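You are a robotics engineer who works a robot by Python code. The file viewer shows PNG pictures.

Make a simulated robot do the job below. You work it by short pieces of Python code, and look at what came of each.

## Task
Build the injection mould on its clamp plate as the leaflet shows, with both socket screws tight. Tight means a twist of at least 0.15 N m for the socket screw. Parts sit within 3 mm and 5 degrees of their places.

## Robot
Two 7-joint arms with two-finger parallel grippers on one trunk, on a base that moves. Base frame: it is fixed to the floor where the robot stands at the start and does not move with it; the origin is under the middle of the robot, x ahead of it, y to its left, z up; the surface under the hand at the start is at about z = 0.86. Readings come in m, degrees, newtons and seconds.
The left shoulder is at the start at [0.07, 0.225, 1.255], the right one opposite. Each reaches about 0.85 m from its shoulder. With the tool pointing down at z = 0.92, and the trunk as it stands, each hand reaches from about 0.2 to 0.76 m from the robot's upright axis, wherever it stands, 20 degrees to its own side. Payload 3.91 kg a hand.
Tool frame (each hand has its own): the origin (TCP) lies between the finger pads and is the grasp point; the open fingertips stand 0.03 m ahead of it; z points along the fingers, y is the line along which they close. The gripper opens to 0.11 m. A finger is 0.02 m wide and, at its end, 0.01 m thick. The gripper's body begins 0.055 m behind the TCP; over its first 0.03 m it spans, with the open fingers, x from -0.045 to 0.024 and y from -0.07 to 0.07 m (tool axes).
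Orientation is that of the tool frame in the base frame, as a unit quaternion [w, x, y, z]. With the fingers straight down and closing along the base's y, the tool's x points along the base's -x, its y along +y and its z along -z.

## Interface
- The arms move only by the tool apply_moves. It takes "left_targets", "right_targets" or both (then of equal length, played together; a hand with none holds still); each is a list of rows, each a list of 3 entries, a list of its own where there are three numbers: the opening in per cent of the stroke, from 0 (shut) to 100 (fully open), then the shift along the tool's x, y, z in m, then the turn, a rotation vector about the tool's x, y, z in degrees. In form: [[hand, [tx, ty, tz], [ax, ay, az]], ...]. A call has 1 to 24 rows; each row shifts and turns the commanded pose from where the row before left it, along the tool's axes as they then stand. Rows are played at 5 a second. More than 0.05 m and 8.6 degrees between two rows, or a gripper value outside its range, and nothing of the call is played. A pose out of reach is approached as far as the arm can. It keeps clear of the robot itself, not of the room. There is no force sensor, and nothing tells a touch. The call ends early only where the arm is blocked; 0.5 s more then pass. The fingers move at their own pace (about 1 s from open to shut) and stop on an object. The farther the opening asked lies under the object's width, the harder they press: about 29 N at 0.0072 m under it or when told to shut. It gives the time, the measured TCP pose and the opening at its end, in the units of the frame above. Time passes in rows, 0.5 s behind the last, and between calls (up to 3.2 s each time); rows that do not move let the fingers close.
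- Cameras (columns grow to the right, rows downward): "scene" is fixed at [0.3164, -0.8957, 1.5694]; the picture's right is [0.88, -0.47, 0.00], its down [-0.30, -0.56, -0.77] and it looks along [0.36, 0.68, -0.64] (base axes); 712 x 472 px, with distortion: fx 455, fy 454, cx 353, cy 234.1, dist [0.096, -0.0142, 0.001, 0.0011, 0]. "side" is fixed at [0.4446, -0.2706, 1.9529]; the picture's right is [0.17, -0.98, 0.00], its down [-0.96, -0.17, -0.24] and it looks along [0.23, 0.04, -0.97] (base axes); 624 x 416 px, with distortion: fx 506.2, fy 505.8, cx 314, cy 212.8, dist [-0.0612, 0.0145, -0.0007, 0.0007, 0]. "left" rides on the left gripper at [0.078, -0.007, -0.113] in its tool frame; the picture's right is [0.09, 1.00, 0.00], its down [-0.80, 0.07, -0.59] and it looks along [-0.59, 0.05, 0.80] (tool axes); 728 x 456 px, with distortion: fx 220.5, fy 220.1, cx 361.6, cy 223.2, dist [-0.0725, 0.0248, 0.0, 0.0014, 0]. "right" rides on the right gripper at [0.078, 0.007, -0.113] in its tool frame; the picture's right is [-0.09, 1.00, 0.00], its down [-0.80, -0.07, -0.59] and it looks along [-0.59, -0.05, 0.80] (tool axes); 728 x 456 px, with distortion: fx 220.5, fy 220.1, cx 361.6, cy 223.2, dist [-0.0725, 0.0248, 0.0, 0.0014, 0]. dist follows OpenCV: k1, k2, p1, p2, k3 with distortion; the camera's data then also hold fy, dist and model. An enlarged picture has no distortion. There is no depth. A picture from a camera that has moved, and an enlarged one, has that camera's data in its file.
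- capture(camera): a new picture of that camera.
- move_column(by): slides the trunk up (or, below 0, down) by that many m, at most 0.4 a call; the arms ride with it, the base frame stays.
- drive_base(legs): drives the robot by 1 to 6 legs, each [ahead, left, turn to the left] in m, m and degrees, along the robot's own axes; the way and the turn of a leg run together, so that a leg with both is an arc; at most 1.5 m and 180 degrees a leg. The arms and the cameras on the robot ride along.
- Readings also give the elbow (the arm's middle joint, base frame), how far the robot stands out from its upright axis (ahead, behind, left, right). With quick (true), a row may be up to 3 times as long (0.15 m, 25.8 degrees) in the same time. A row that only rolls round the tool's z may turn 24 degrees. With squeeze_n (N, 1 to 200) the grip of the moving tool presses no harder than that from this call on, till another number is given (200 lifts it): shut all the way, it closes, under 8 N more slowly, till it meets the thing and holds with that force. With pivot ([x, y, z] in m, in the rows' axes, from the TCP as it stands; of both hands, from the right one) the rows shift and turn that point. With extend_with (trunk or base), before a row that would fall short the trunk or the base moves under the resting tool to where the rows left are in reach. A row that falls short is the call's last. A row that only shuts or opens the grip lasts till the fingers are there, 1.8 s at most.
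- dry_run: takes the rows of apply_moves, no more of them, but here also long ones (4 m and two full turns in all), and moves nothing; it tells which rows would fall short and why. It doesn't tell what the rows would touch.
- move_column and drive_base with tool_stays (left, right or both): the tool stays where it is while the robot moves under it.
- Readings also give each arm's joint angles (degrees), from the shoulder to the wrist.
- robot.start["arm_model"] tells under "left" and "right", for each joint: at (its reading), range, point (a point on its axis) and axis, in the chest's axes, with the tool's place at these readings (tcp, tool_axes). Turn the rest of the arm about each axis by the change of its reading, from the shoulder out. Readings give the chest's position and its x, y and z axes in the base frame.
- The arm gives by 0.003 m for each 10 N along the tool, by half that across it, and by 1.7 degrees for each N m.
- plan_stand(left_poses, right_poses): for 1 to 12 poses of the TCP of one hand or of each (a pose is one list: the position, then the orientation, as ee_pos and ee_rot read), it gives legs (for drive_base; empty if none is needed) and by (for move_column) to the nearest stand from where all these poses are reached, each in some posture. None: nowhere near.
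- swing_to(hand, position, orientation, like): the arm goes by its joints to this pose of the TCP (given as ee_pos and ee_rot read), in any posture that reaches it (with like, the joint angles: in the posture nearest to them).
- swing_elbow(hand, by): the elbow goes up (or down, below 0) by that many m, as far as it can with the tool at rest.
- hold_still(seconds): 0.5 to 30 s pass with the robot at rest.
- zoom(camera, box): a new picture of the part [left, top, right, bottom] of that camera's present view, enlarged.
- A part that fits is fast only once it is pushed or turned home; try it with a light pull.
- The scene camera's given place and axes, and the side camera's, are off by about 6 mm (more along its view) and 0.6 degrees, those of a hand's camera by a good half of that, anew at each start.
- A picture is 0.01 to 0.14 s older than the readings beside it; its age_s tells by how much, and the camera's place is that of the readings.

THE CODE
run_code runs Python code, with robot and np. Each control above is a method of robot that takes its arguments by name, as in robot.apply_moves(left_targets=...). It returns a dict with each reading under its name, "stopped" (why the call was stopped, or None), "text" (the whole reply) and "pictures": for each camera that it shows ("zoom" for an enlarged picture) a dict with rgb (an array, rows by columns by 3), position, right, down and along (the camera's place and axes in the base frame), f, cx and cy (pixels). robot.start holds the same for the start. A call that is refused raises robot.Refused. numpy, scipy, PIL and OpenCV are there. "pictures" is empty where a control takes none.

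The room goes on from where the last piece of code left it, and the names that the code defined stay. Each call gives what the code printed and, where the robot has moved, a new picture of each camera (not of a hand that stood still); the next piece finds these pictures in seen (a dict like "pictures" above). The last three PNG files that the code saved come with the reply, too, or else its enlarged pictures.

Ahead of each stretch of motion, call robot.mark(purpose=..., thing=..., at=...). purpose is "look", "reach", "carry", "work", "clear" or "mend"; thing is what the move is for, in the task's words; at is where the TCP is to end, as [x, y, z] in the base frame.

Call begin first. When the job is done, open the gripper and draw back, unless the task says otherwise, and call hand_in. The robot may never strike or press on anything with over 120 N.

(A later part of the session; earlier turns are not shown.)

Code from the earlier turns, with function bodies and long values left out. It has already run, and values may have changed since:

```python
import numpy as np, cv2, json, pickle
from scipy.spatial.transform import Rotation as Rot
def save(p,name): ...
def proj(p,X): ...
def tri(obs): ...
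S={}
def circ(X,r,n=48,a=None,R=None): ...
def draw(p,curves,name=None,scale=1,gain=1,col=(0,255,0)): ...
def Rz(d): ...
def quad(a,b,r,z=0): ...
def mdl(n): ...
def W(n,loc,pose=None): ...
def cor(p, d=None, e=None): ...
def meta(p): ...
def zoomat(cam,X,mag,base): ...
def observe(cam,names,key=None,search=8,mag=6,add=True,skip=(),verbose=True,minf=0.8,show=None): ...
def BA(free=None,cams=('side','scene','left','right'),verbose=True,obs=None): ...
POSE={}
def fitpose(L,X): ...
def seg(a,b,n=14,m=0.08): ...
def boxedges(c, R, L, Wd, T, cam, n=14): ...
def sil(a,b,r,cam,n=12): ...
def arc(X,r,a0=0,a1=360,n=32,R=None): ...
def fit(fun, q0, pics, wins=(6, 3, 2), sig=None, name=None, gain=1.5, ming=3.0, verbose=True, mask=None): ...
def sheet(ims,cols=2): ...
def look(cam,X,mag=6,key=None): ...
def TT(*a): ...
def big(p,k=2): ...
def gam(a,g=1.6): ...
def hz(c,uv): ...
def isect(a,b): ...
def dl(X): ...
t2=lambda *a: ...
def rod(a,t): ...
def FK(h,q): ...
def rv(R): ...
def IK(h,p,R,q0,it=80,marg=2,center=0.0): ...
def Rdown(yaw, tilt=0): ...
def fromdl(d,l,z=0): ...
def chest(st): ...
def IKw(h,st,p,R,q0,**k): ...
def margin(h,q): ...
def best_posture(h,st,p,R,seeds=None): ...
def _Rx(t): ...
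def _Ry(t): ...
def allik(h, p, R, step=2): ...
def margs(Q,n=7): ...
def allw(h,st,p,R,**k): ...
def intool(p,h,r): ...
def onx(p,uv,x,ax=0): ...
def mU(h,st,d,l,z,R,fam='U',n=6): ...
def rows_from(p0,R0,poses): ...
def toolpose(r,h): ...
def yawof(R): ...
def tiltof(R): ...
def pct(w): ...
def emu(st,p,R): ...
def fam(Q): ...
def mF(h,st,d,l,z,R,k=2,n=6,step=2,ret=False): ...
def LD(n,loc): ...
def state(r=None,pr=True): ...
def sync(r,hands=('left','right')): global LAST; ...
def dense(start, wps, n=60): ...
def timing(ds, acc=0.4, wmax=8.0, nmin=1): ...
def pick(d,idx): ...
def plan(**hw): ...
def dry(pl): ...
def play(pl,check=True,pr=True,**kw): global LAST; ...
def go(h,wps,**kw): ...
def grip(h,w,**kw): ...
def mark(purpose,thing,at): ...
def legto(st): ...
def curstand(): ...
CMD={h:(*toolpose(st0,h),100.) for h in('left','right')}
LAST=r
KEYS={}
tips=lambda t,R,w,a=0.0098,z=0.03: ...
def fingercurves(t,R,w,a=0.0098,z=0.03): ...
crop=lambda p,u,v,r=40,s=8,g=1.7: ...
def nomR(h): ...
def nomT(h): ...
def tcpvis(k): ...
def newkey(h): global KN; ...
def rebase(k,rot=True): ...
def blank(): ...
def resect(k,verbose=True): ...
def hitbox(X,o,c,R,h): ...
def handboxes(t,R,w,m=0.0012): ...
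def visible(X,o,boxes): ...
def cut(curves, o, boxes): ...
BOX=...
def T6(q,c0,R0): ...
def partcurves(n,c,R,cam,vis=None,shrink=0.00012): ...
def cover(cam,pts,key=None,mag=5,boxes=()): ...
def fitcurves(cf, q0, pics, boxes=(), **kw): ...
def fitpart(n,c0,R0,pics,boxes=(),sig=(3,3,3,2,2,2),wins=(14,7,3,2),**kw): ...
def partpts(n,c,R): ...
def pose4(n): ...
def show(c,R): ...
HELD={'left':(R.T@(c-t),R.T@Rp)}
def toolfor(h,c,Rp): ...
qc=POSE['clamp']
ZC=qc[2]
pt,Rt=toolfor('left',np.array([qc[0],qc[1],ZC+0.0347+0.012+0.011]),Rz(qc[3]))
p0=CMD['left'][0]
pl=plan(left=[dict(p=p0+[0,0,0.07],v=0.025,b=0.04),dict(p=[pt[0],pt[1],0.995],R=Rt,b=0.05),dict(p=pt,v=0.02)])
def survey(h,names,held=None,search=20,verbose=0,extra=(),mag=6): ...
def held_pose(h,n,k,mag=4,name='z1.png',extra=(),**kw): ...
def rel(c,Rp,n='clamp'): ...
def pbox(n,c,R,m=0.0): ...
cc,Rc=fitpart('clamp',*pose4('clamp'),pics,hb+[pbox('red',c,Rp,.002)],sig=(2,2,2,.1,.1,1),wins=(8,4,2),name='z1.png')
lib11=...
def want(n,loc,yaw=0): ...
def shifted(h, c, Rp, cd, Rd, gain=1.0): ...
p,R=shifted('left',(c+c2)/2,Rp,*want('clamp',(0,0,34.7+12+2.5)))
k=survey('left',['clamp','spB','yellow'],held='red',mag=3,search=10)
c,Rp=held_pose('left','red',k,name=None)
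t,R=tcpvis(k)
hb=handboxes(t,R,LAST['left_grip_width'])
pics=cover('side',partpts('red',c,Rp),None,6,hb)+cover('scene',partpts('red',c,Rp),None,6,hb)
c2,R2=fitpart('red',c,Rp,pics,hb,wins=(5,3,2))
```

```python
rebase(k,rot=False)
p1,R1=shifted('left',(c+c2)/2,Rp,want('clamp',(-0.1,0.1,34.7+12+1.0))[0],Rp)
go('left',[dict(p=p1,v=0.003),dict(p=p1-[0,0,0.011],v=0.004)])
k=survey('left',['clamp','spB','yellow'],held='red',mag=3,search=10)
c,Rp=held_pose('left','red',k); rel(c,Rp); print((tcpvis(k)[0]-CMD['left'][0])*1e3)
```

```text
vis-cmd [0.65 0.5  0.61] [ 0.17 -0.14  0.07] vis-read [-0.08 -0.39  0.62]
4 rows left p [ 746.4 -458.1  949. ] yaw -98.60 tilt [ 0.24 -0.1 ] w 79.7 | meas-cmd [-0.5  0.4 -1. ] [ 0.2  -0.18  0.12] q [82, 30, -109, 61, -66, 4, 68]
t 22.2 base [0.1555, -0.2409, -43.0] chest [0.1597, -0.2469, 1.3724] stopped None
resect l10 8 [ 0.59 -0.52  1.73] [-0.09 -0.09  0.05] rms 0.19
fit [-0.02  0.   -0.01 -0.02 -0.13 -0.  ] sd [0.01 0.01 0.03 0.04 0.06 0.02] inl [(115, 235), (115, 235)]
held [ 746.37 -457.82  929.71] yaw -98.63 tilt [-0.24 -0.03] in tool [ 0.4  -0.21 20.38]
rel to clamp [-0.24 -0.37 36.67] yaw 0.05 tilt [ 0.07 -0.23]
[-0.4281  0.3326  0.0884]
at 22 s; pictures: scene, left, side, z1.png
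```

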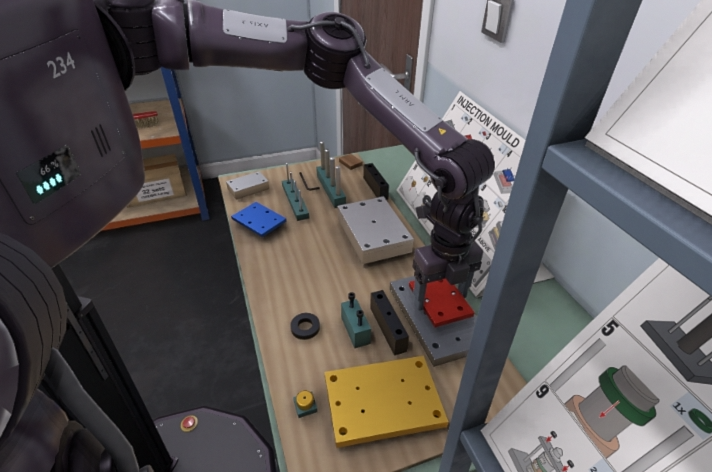

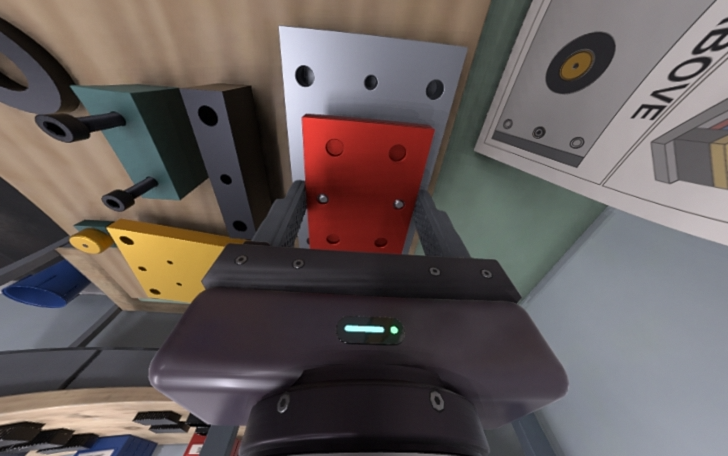

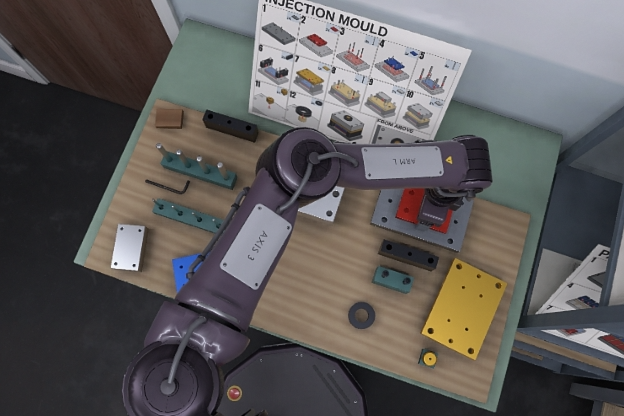

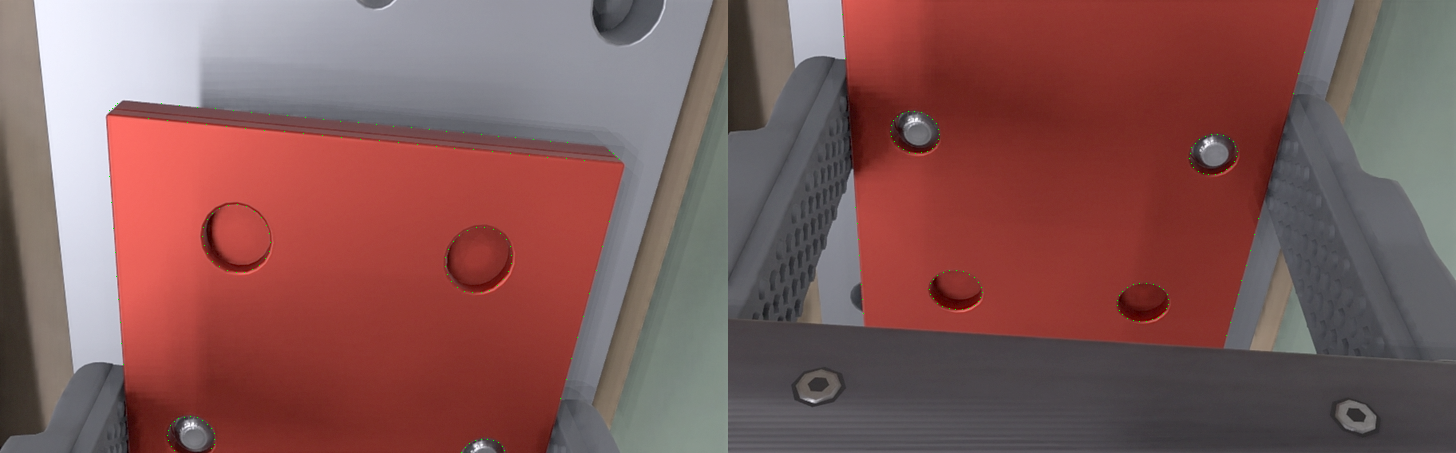

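```python
go('left',[dict(p=CMD['left'][0]-[0,0,0.021],v=0.01),dict(p=CMD['left'][0]-[0,0,0.0255],v=0.003)])
k=survey('left',['clamp','spB','yellow'],held='red',mag=3,search=10)
c,Rp=held_pose('left','red',k,name=None); rel(c,Rp); print((tcpvis(k)[0]-CMD['left'][0])*1e3)
save(look('scene',c,6),'z1.png')
```

```text
4 rows left p [ 746.7 -459.1  925.6] yaw -98.76 tilt [ 0.07 -0.09] w 79.7 | meas-cmd [-0.2 -0.6  1.1] [ 0.21 -0.02 -0.05] q [79, 28, -109, 57, -64, 4, 66]
t 23.2 base [0.1555, -0.2409, -43.0] chest [0.1594, -0.2466, 1.3725] stopped None
resect l11 8 [-0.15  0.32  1.17] [ 0.03 -0.11 -0.08] rms 0.24
fit [ 0.04  0.04  0.05  0.09  0.07 -0.03] sd [0.01 0.01 0.03 0.04 0.07 0.02] inl [(115, 235), (98, 235)]
held [ 746.46 -457.8   904.98] yaw -98.68 tilt [-0.01 -0.22] in tool [ 0.45 -0.17 20.32]
rel to clamp [-0.28 -0.28 11.93] yaw 0.00 tilt [0.22 0.03]
[-0.3245  0.2762  0.7997]
at 23 s; pictures: scene, left, side, z1.png
```

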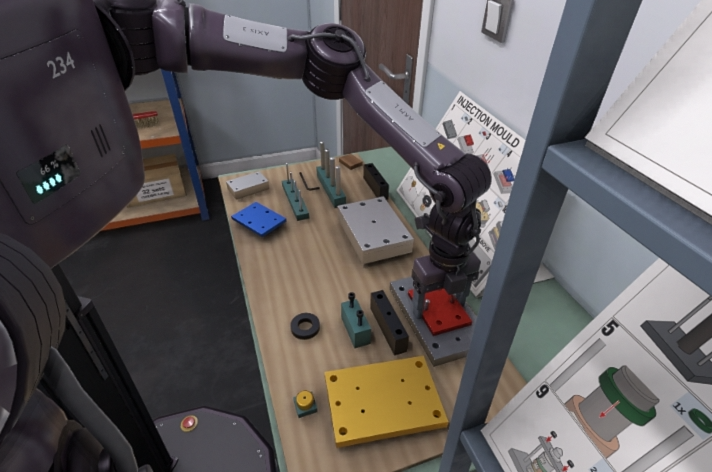

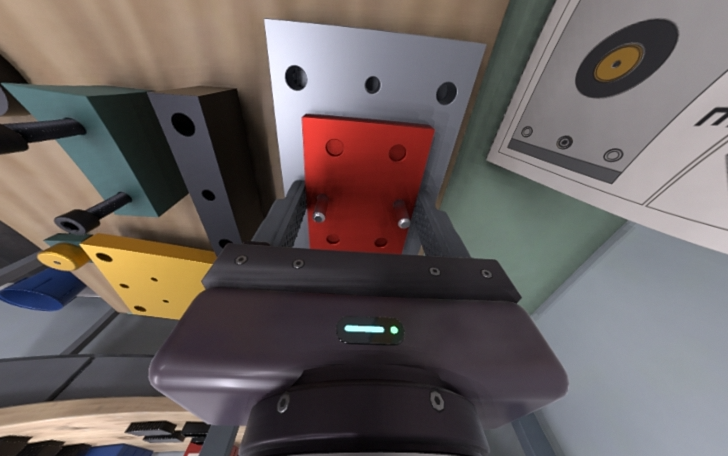

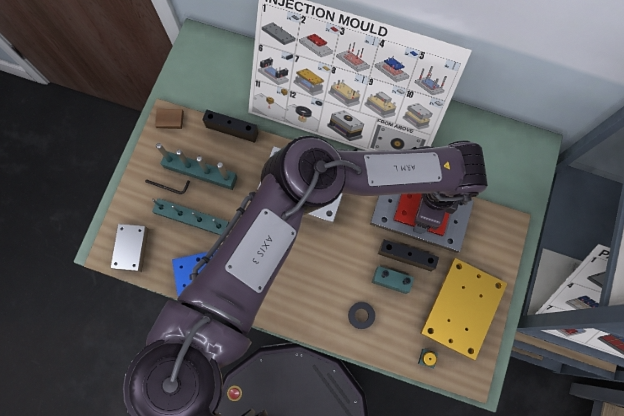

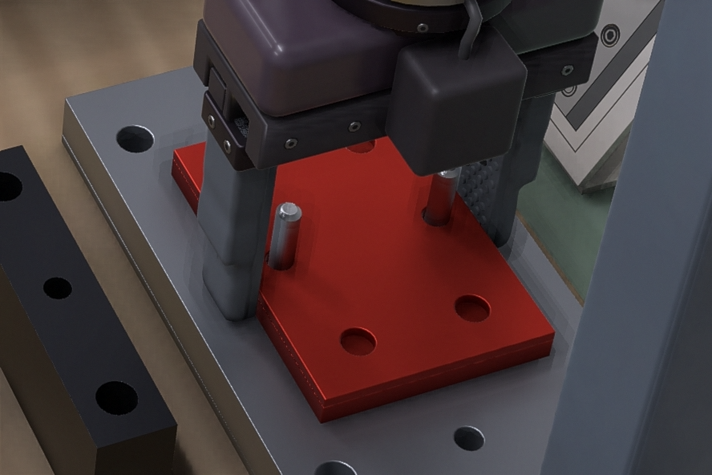

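```python
def retri(*a): return tri([(cor(S[a[i]]),a[i+1]) for i in range(0,len(a),2)])[0]
EJ=[retri('sB',a,'cA',b) for a,b in [((96,182),(114,167)),((189,212),(135,210)),((282,243),(156,255)),((376,274),(179,303))]]
for X in EJ: print(pose4('ejr')[1].T@(X-pose4('ejr')[0])*1e3)
ZEJ=np.mean([X[2] for X in EJ]); print(ZEJ)
p0=CMD['left'][0]
mark('clear','red ejector plate',p0+[0,0,0.06])
grip('left',0.095,pr=False)
RY=Rdown(POSE['clamp'][3])
X=W('ejr',(0.0675,0,0)); X[2]=ZEJ
mark('reach','ejector pin',X-[0,0,0.005])
go('left',[dict(p=p0+[0,0,0.075],v=0.035,b=0.035),dict(p=X+[0,0,0.055],R=RY,g=pct(0.03),b=0.03),dict(p=X+[0,0,0.036],v=0.02)])
k=survey('left',['ejr','blue','core','top'],mag=4,search=16,verbose=1)
rebase(k)
POSE['red#1']=np.r_[c[:2],POSE['clamp'][2]+0.012,POSE['clamp'][3]]
o=observe('side',['red#1','clamp'],search=4,verbose=1,add=False)
save(look('left',X-[0,0,0.03],3,k),'z1.png')
```

```text
[-67.4498   0.1873  60.1789]
[-22.4536   0.5316  59.8621]
[22.5818  0.3338 59.9553]
[67.6866  0.3975 59.8137]
0.9491584583327488
14 rows left p [638.8 -31.1 984.2] yaw -98.60 tilt [0.01 0.16] w 30.4 | meas-cmd [ 0.3 -2.1 -1. ] [ 0.16 -0.01  0.09] q [87, 118, -114, 120, -65, -12, 34]
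t 28.0 base [0.1555, -0.2409, -43.0] chest [0.1569, -0.2446, 1.3703] stopped None
left ejr 1 off [0.31 0.49] d 11.19 0.19 0.88 
left ejr 2 off [0.33 0.64] d 11.20 0.15 0.98 
left ejr 3 off [0.37 0.91] d 11.13 0.08 0.98 
left blue 0 off [0.9  0.54] d 6.91 0.14 1.00 
left blue 1 off [0.78 0.95] d 6.87 0.16 1.00 
left blue 2 off [1.04 0.66] d 6.74 0.12 1.00 
left blue 3 off [0.98 1.01] d 6.74 0.15 1.00 
left blue 4 off [0.81 0.76] d 9.28 0.17 1.00 
left blue 5 off [1.03 0.81] d 9.17 0.21 0.94 
left top 0 off [-1.08  2.16] d 12.84 0.21 1.00 
left top 2 off [-0.21  1.84] d 12.95 0.15 1.00 
left top 4 off [-0.64  2.05] d 14.65 0.11 0.98 
resect l12 12 [-0.61 -0.05  1.05] [-0.12 -0.07 -0.02] rms 0.12
vis-cmd [ 0.19 -1.85 -1.06] [ 0.03 -0.09 -0.04] vis-read [-0.07  0.26 -0.1 ]
side red#1 0 off [-0.17  0.17] d 11.15 0.09 1.00 
side red#1 1 off [-0.16  0.1 ] d 11.11 0.11 1.00 
side red#1 2 off [-0.25  0.15] d 11.26 0.11 1.00 
side red#1 3 off [-0.25  0.14] d 11.24 0.14 1.00 
side red#1 4 off [ 0.07 -0.05] d 9.59 0.17 0.89 
side red#1 5 off [-0.12 -0.06] d 9.52 0.09 0.81 
side clamp 0 off [ 0.01 -0.02] d 12.47 0.05 1.00 
side clamp 1 off [0.08 0.08] d 12.53 0.10 1.00 
side clamp 2 off [-0.1  0. ] d 12.54 0.12 1.00 
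side clamp 3 off [0.08 0.08] d 12.56 0.09 1.00 
side clamp 4 off [-0.04  0.02] d 8.99 0.05 1.00 
side clamp 5 off [-0.1  -0.11] d 9.00 0.07 1.00
at 28 s; pictures: scene, left, side, z1.png
```

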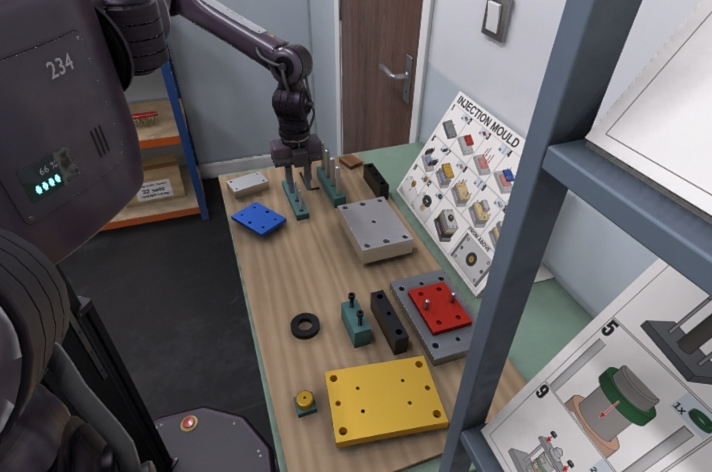

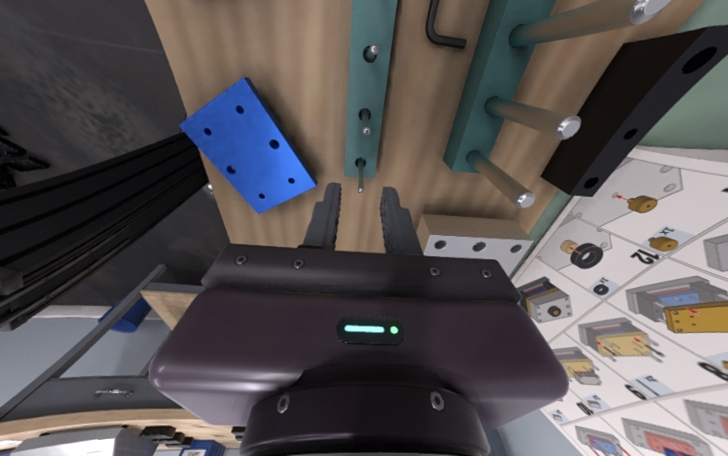

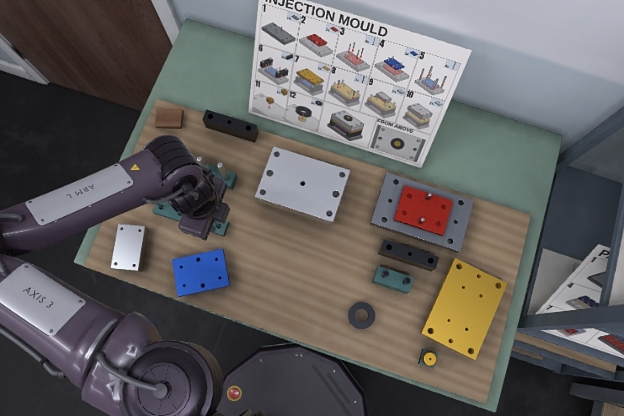

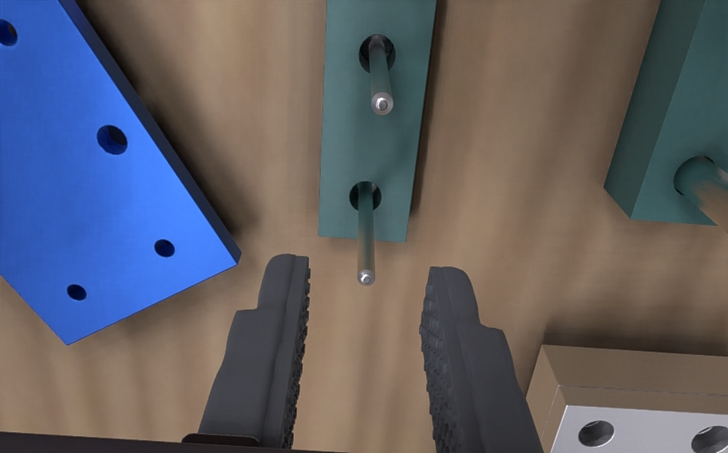

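```python
POSE['red#1'][:2]+=[-0.0002,0.00014]; rel(*pose4('red#1'))
go('left',[dict(p=X+[0,0,0.01],R=RY,v=0.02,g=pct(0.022)),dict(p=X-[0,0,0.005],v=0.012,g=pct(0.018))])
grip('left',0.0)
k=survey('left',['ejr','blue'],mag=4,search=16); print((tcpvis(k)[0]-CMD['left'][0])*1e3)
save(sheet([look('left',X-[0,0,0.04],4,k),look('scene',X-[0,0,0.03],6)]),'z1.png')
```

```text
rel to clamp [-0.39 -0.5  12.  ] yaw -0.00 tilt [0. 0.]
4 rows left p [638.6 -28.5 944.6] yaw -98.67 tilt [-0.15  0.17] w 17.9 | meas-cmd [0.1 0.5 0.4] [0.17 0.15 0.01] q [85, 113, -121, 115, -56, -13, 32]
t 29.8 base [0.1555, -0.2409, -43.0] chest [0.1569, -0.2446, 1.3703] stopped None
1 rows left p [639.1 -28.3 945.1] yaw -98.67 tilt [-0.31  0.19] w 4.0 | meas-cmd [0.6 0.7 0.9] [0.19 0.31 0.01] q [85, 113, -121, 115, -56, -13, 32]
t 30.6 base [0.1555, -0.2409, -43.0] chest [0.1569, -0.2446, 1.3703] stopped None
resect l13 8 [0.7  0.22 0.12] [-0.   -0.04 -0.01] rms 0.15
[0.8235 1.3856 1.2302]
at 31 s; pictures: scene, left, side, z1.png
```

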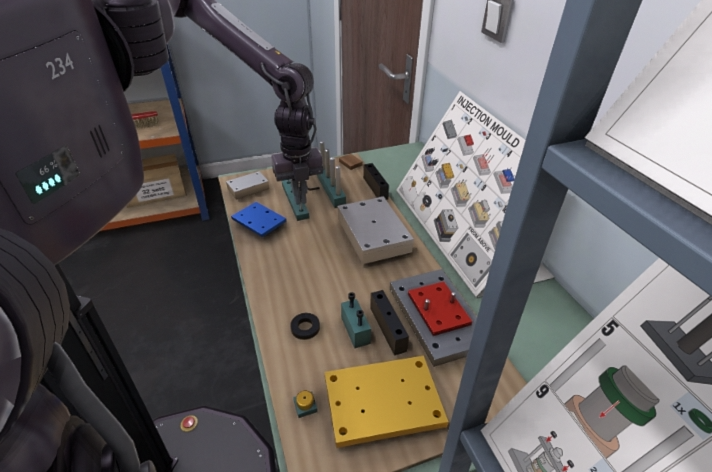

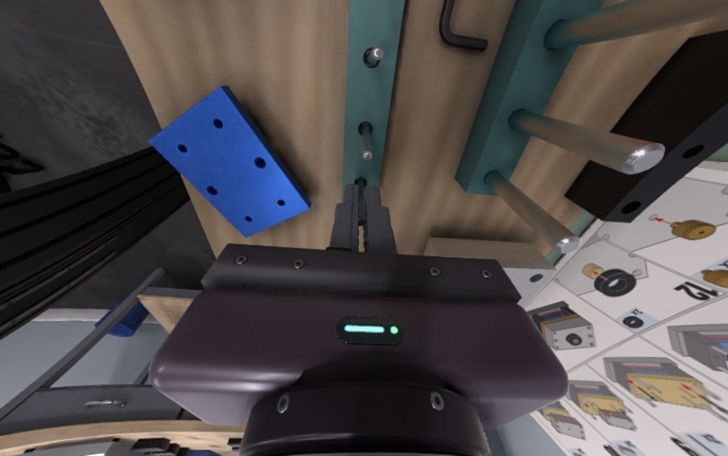

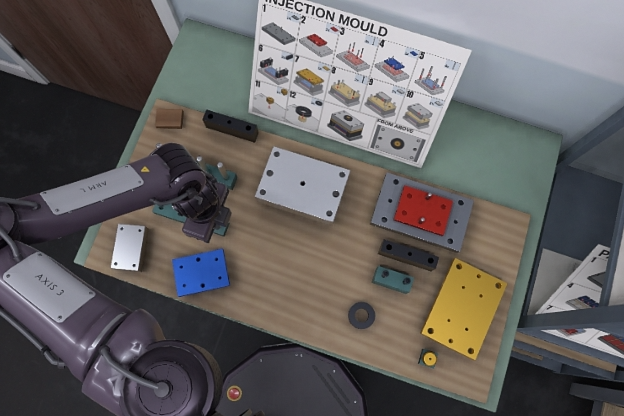

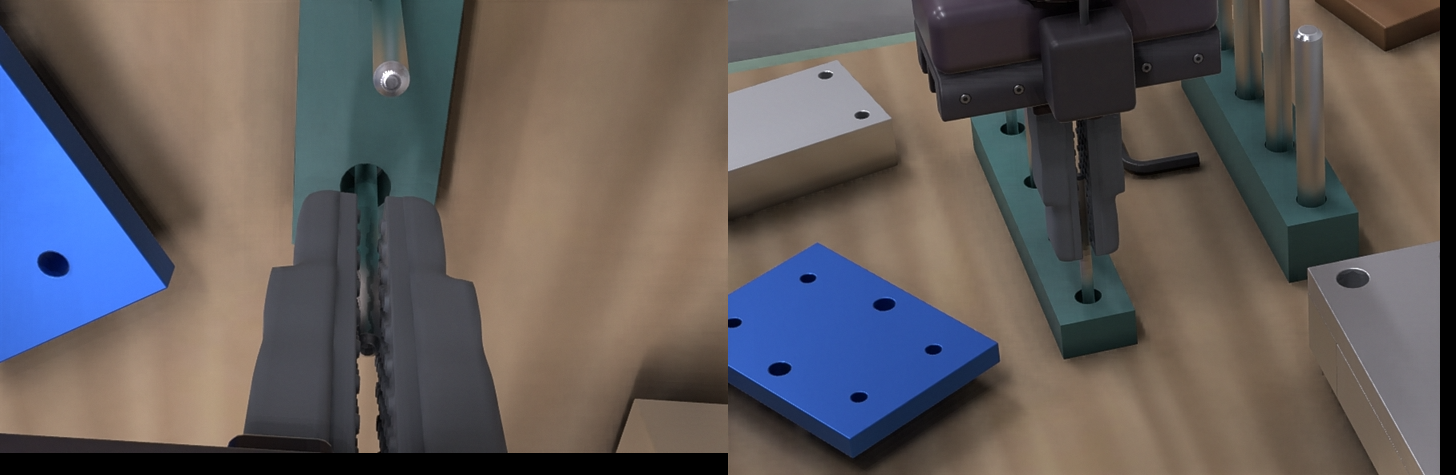

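```python
rebase(k,rot=False)
p0=CMD['left'][0]; Xp=W('red#1',(0.038,0.02,0))
mark('carry','ejector pin',Xp+[0,0,0.068])
pl=plan(left=[dict(p=p0+[0,0,0.024],v=0.015),dict(p=p0+[0,0,0.075],b=0.045),dict(p=Xp+[0,0,0.112],R=RY,b=0.02),dict(p=Xp+[0,0,0.084],v=0.02)])
print([np.round(np.r_[dl(p),p[2]],3).tolist() for p,R,g in pl['left']])
play(pl)
k=survey('left',['clamp','spB','red#1','yellow'],mag=3,search=10); t,R=tcpvis(k)
PP=[look('left',t+R[:,2]*0.055,6,k),look('scene',t+R[:,2]*0.055,6),look('side',t+R[:,2]*0.055,6)]
save(sheet([gam(p['rgb'],1.4) for p in PP]),'z1.png')
```

```text
vis-cmd [0.82 1.39 1.23] [ 0.26  0.24 -0.06] vis-read [0.26 0.7  0.29]
[[0.636, 0.067, 0.958], [0.636, 0.067, 0.973], [0.638, 0.062, 1.0], [0.652, 0.03, 1.02], [0.669, -0.012, 1.02], [0.687, -0.053, 1.019], [0.704, -0.095, 1.019], [0.722, -0.136, 1.019], [0.74, -0.178, 1.019], [0.757, -0.219, 1.018], [0.775, -0.261, 1.018], [0.792, -0.302, 1.018], [0.809, -0.343, 1.017], [0.821, -0.37, 1.016], [0.825, -0.381, 1.001], [0.825, -0.381, 0.989]]
16 rows left p [ 759.  -497.2  987.3] yaw -98.67 tilt [-0.24  0.1 ] w 4.0 | meas-cmd [-1.3  1.  -1.7] [0.1  0.24 0.01] q [86, 22, -111, 50, -70, 11, 66]
t 35.0 base [0.1555, -0.2409, -43.0] chest [0.1593, -0.2462, 1.3714] stopped None
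resect l14 18 [-0.54 -0.53  0.51] [-0.08 -0.07 -0.09] rms 0.24
at 35 s; pictures: scene, left, side, z1.png
```

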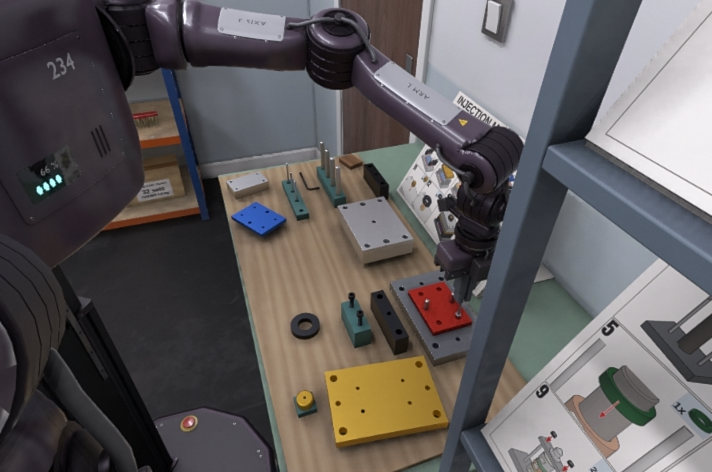

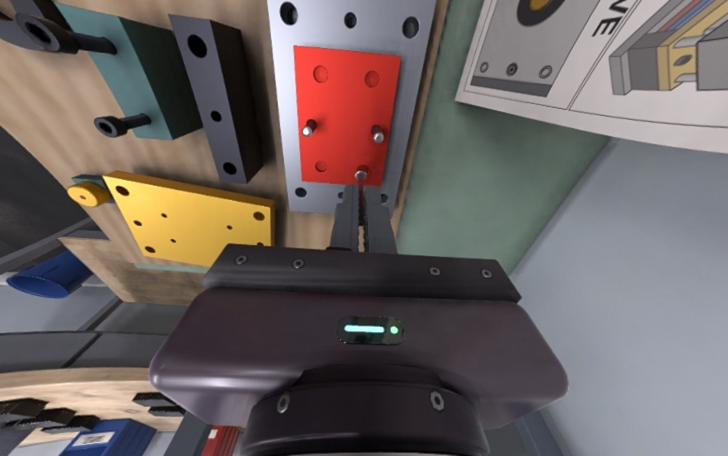

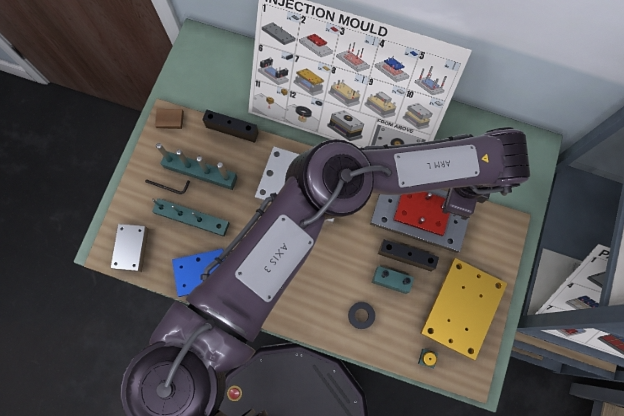

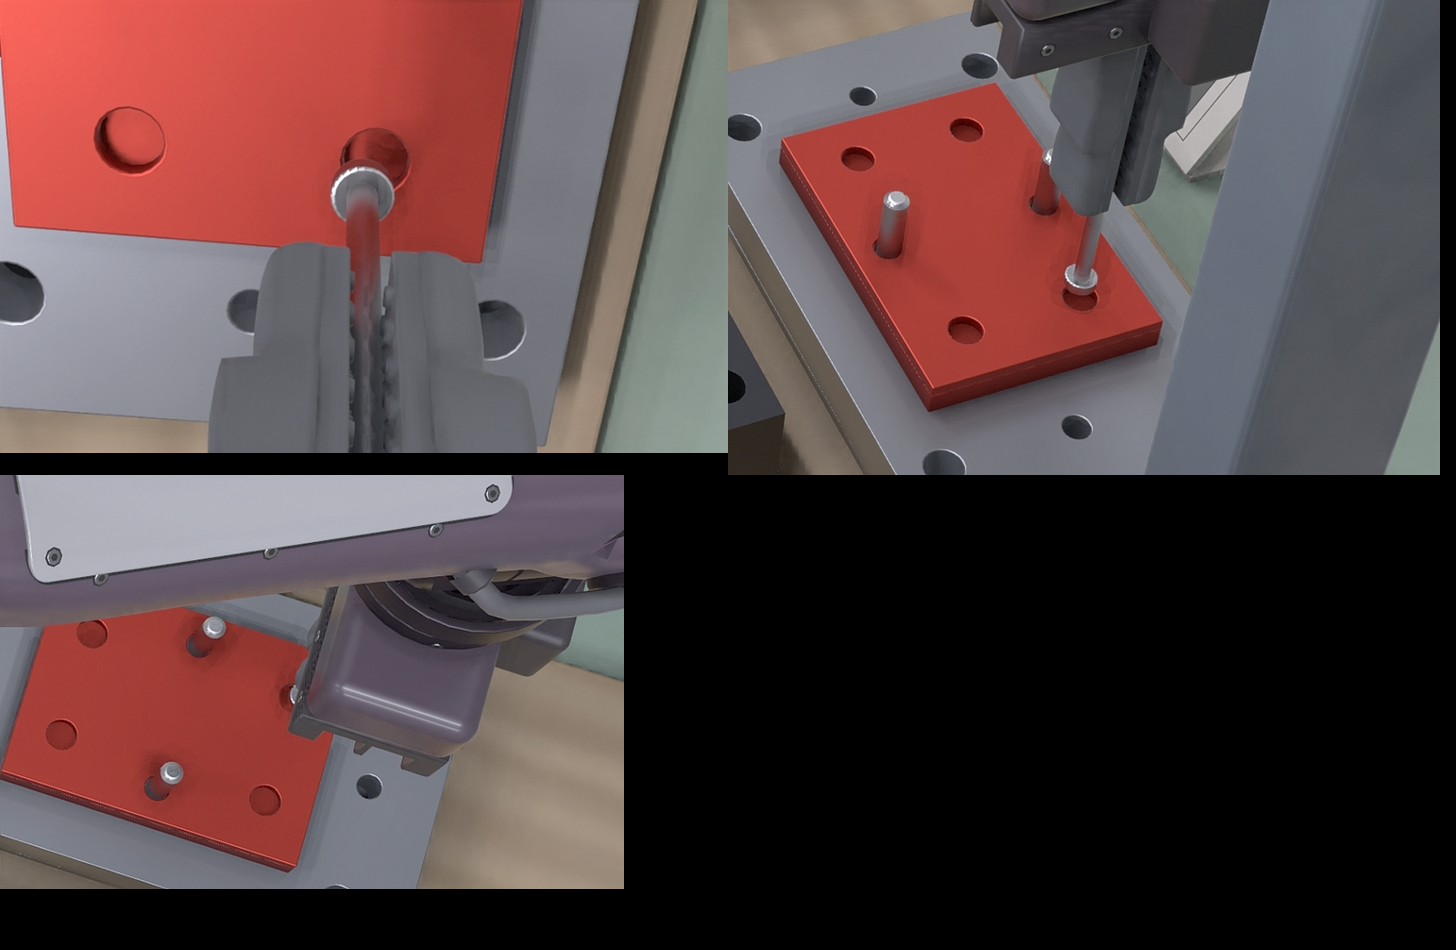

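```python
lib12 = r'''
def half(c,r,R,cam,side,span=75,n=14):
    v=R.T@(np.asarray(cam)-c); a=np.degrees(np.arctan2(v[1],v[0]))+(180 if side=='far' else 0); return arc(c,r,a-span,a+span,n,R)
def Rtilt(a,b): return Rot.from_rotvec(np.radians([-b,a,0])).as_matrix()   # axis leans a deg to +x, b deg to +y
def pincurves(c,Rr,cam,r=0.005,hh=0.003,up=0.036):
    # c: middle of the head's underside
    z=Rr[:,2]; top=c+z*hh; v=Rr.T@(np.asarray(cam)-c); a=np.degrees(np.arctan2(v[1],v[0]))
    return [half(c+z*0.0003,r,Rr,cam,'near',80,20),arc(top-z*0.0003,r,a+95,a+145,8,Rr),arc(top-z*0.0003,r,a+215,a+265,8,Rr)]+sil(top+z*0.006,c+z*up,0.0025,cam,16)
'''
open('lib12.py','w').write(lib12); exec(lib12)
Xh,e=tri([(PP[0],(362,194)),(PP[1],(1080-728,277))]); print(R.T@(Xh-t)*1e3,e*1e3)
hb=handboxes(t,R,0.004); c0=Xh-[0,0,0.003]
q=fitcurves(lambda q,cam:pincurves(c0+q[:3]/1e3,Rtilt(q[3],q[4]),cam,q[5]/1e3,q[6]/1e3),[0,0,0,0,0,5,3],PP[:2],hb,wins=(5,3,2),sig=(2,2,2,1,1,.5,1),name='z1.png')
ch=c0+q[:3]/1e3; print('in tool',R.T@(ch-t)*1e3); rel(ch,Rz(POSE['clamp'][3])@np.eye(3),'red#1')
im=[cv2.resize(draw(p,pincurves(ch,Rtilt(q[3],q[4]),p['position'],q[5]/1e3,q[6]/1e3),scale=4)[int(4*v)-300:int(4*v)+300,int(4*u)-300:int(4*u)+300],None,fx=1,fy=1) for p,(u,v) in [(p,proj(p,ch)[0]) for p in PP[:2]]]
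save(sheet(im),'z1.png')
```

```text
[-1.708  -0.3054 71.2707] [0.0885 0.0885]
fit [ 0.09 -0.11  0.11 -0.04 -0.11  4.94  4.2 ] sd [0.02 0.02 0.07 0.12 0.17 0.03 0.16] inl [(42, 47), (59, 60)]
in tool [-1.8052 -0.2003 74.1628]
rel to red#1 [39.07 18.11  8.47] yaw -0.00 tilt [0. 0.]
at 35 s; pictures: z1.png
```

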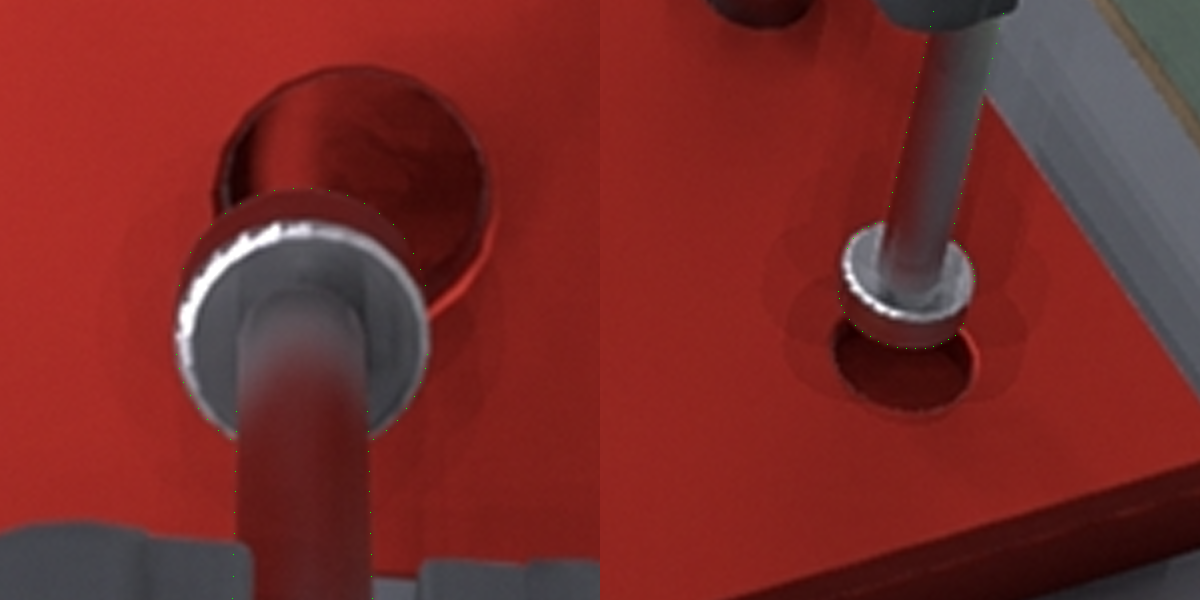

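```python
lib13 = r'''
def pinpose(k,loc,ref='red#1',wins=(5,3,2),extra=(),h='left',cams=('scene',),sig=(2,1,0.5,1,.5)):
    global PINT
    t,R=tcpvis(k); c0=t+R@PINT; hb=handboxes(t,R,0.004)+list(extra); P=[look(h,c0+[0,0,0.015],6,k)]+[look(cm,c0+[0,0,0.015],6) for cm in cams]
    Rr=R@np.diag([-1.,1,-1]); f=lambda q,cam:pincurves(c0+Rr@q[:3]/1e3,Rr@Rtilt(q[3],q[4]),cam,0.00494,0.0041)
    q=fitcurves(f,np.zeros(5),P,hb,wins=wins,sig=sig); c=c0+Rr@q[:3]/1e3; PINT=R.T@(c-t); ax=(Rr@Rtilt(q[3],q[4]))[:,2]
    d=pose4(ref)[1].T@(c-W(ref,np.array(loc)/1e3))*1e3; print('pin in tool',np.round(PINT*1e3,2),'lean',np.round(np.degrees(ax[:2]),2),'off pocket',np.round(d,2))
    ims=[]
    for p in P:
        u,v=proj(p,c+[0,0,0.004])[0]; im=draw(p,f(q,p['position']),scale=3,gain=1.3); u=int(np.clip(3*u,225,im.shape[1]-225)); v=int(np.clip(3*v,225,im.shape[0]-225)); ims.append(im[v-225:v+225,u-225:u+225])
    save(sheet(ims),'z1.png'); return c
'''
open('lib13.py','w').write(lib13); exec(lib13)
PINT=R.T@(ch-t)
rebase(k,rot=False); loc=(38,20,0)
go('left',[dict(p=CMD['left'][0]+W('red#1',np.array(loc)/1e3)+[0,0,0.0018]-ch,v=0.004)])
k=survey('left',['clamp','spB','red#1','yellow'],mag=3,search=10); ch=pinpose(k,loc)
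```

```text
vis-cmd [-1.46  0.86 -1.37] [0.1  0.07 0.  ] vis-read [-0.17 -0.18  0.38]
2 rows left p [ 760.6 -497.5  979.5] yaw -98.67 tilt [-0.24  0.1 ] w 4.0 | meas-cmd [-0.3 -0.9 -1.5] [0.1  0.24 0.01] q [85, 21, -112, 49, -69, 12, 65]
t 35.9 base [0.1555, -0.2409, -43.0] chest [0.1593, -0.2463, 1.3714] stopped None
resect l15 17 [ 0.97 -1.5   0.46] [-0.02 -0.24 -0.02] rms 1.47
fit [-0.   -0.01  0.03 -0.04  0.29] sd [0.03 0.02 0.04 0.21 0.15] inl [(42, 45), (53, 60)]
pin in tool [-1.8  -0.21 74.13] lean [ 0.33 -0.  ] off pocket [0.58 0.55 1.79]
at 36 s; pictures: scene, left, side, z1.png
```

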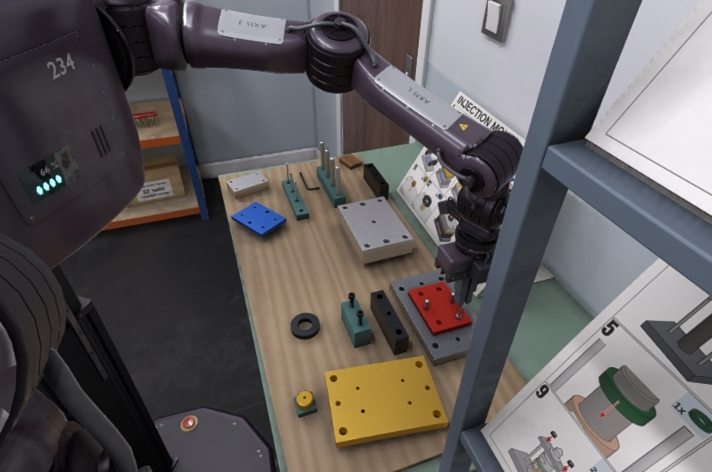

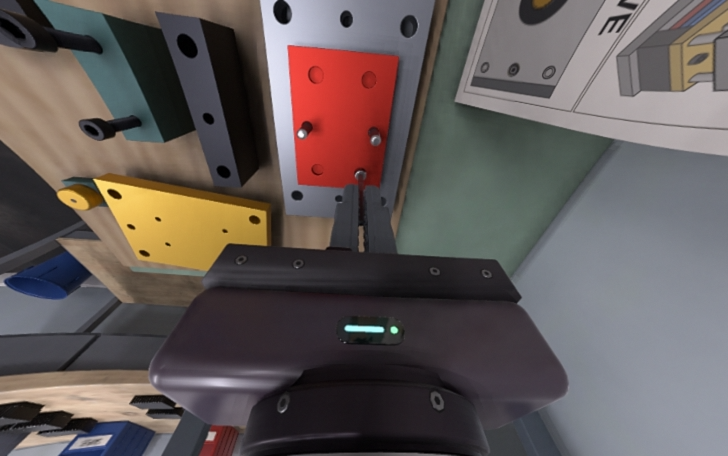

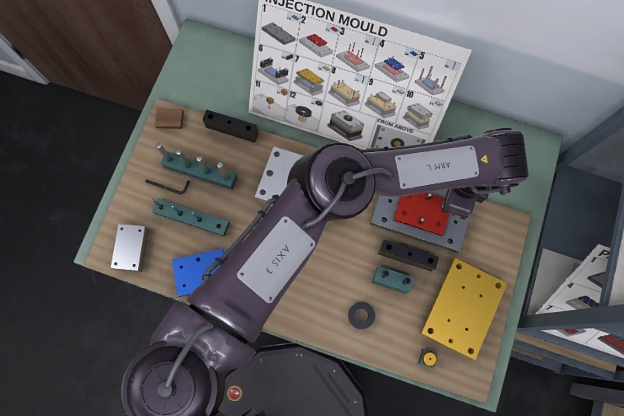

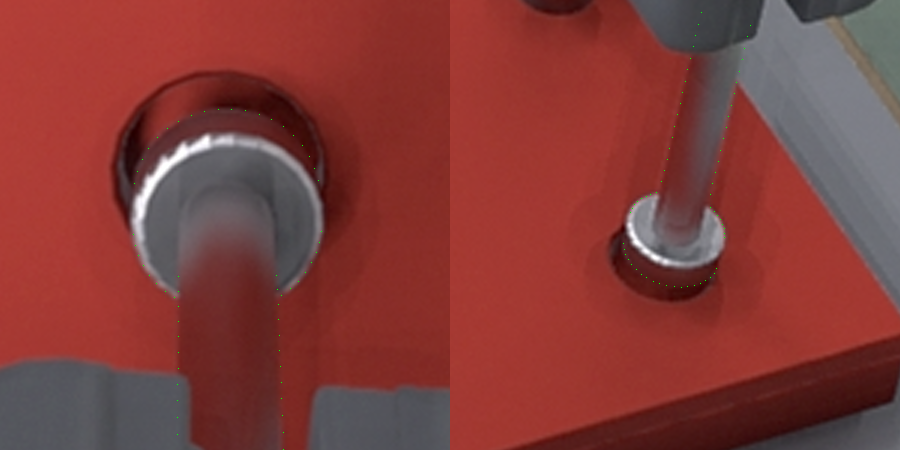

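```python
rebase(k,rot=False)
p1=CMD['left'][0]+W('red#1',np.array(loc)/1e3)+[0,0,0.001]-ch
go('left',[dict(p=p1,v=0.001),dict(p=p1-[0,0,0.0055],v=0.002)])
k=survey('left',['clamp','spB','red#1','yellow'],mag=3,search=10); ch=pinpose(k,loc,wins=(3,2)); print((tcpvis(k)[0]-CMD['left'][0])*1e3)
```

```text
vis-cmd [ 0.42 -0.54 -0.05] [-0.    0.04 -0.02] vis-read [0.67 0.35 1.46]
4 rows left p [ 761.6 -496.8  974.5] yaw -98.76 tilt [-0.16  0.01] w 4.0 | meas-cmd [ 0.8 -0.3 -0.2] [ 0.01  0.16 -0.07] q [85, 22, -111, 49, -69, 11, 65]
t 37.2 base [0.1555, -0.2409, -43.0] chest [0.1591, -0.2466, 1.3714] stopped None
resect l16 16 [-1.44 -1.41  0.85] [ 0.01 -0.09 -0.05] rms 0.26
fit [-0.06 -0.09 -0.09 -0.04  0.32] sd [0.03 0.03 0.06 0.21 0.16] inl [(25, 45), (40, 60)]
pin in tool [-1.74 -0.29 74.22] lean [0.43 0.09] off pocket [-0.37 -0.   -3.66]
[0.2197 0.4292 0.9224]
at 37 s; pictures: scene, left, side, z1.png
```

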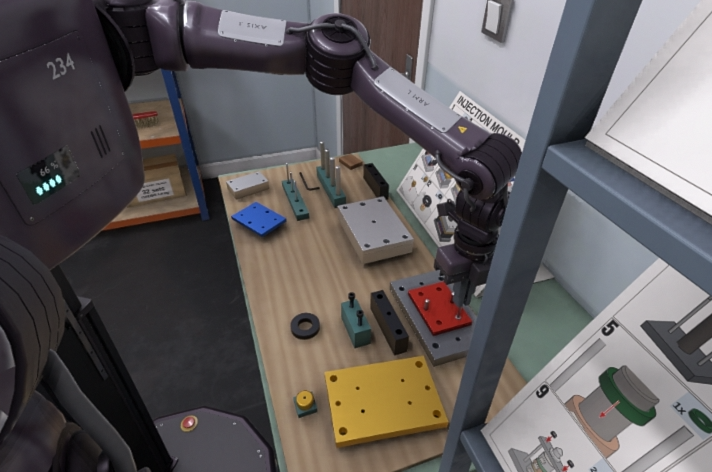

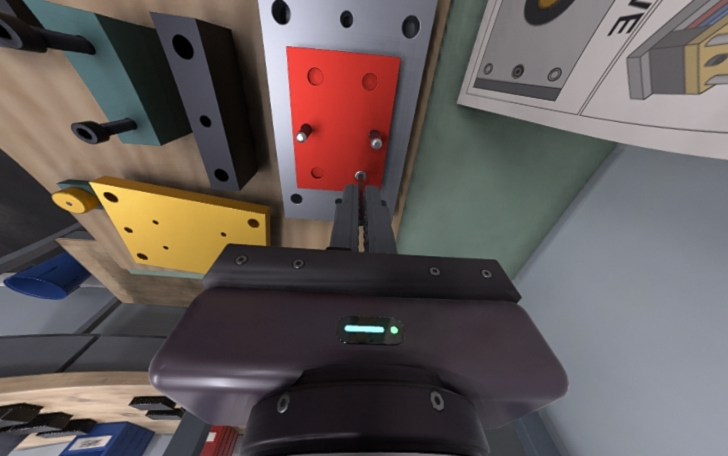

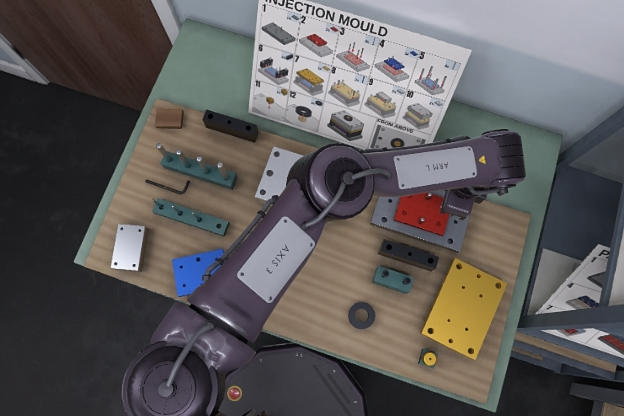

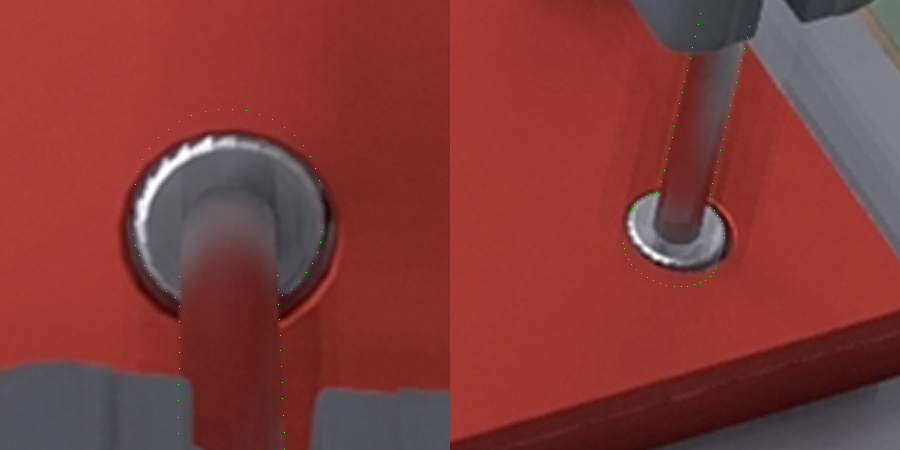

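```python
def to_ej(i,zup=0.052):
    global X,k
    p0=CMD['left'][0]; mark('clear','ejector pin',p0+[0,0,zup]); grip('left',0.022,pr=False)
    X=W('ejr',(-0.0675+0.045*i,0.0003,0)); X[2]=ZEJ
    mark('reach','ejector pin',X-[0,0,0.005])
    go('left',[dict(p=p0+[0,0,0.036],v=0.025),dict(p=p0+[0,0,zup+0.004],b=0.018),dict(p=X+[0,0,0.058],R=RY,g=pct(0.026),b=0.02),dict(p=X+[0,0,0.037],v=0.02)])
    k=survey('left',['ejr','blue','core','top'],mag=4,search=12); rebase(k)
to_ej(2)
Xq=W('red#1',(0.038,0.02,0.035)); save(sheet([look('scene',Xq,6),look('side',Xq,6)]),'z1.png')
```

```text
16 rows left p [643.5  14.4 986.7] yaw -98.44 tilt [-0.16  0.01] w 25.8 | meas-cmd [-1.9 -1.1  0.5] [0.01 0.16 0.25] q [83, 122, -111, 116, -64, -8, 25]
t 42.8 base [0.1555, -0.2409, -43.0] chest [0.1577, -0.2426, 1.3687] stopped None
resect l17 11 [ 0.5  -1.15  0.99] [ 0.04 -0.04  0.02] rms 0.16
vis-cmd [-0.73 -0.16  2.02] [-0.13  0.04  0.23] vis-read [1.15 0.93 1.48]
at 43 s; pictures: scene, left, side, z1.png
```

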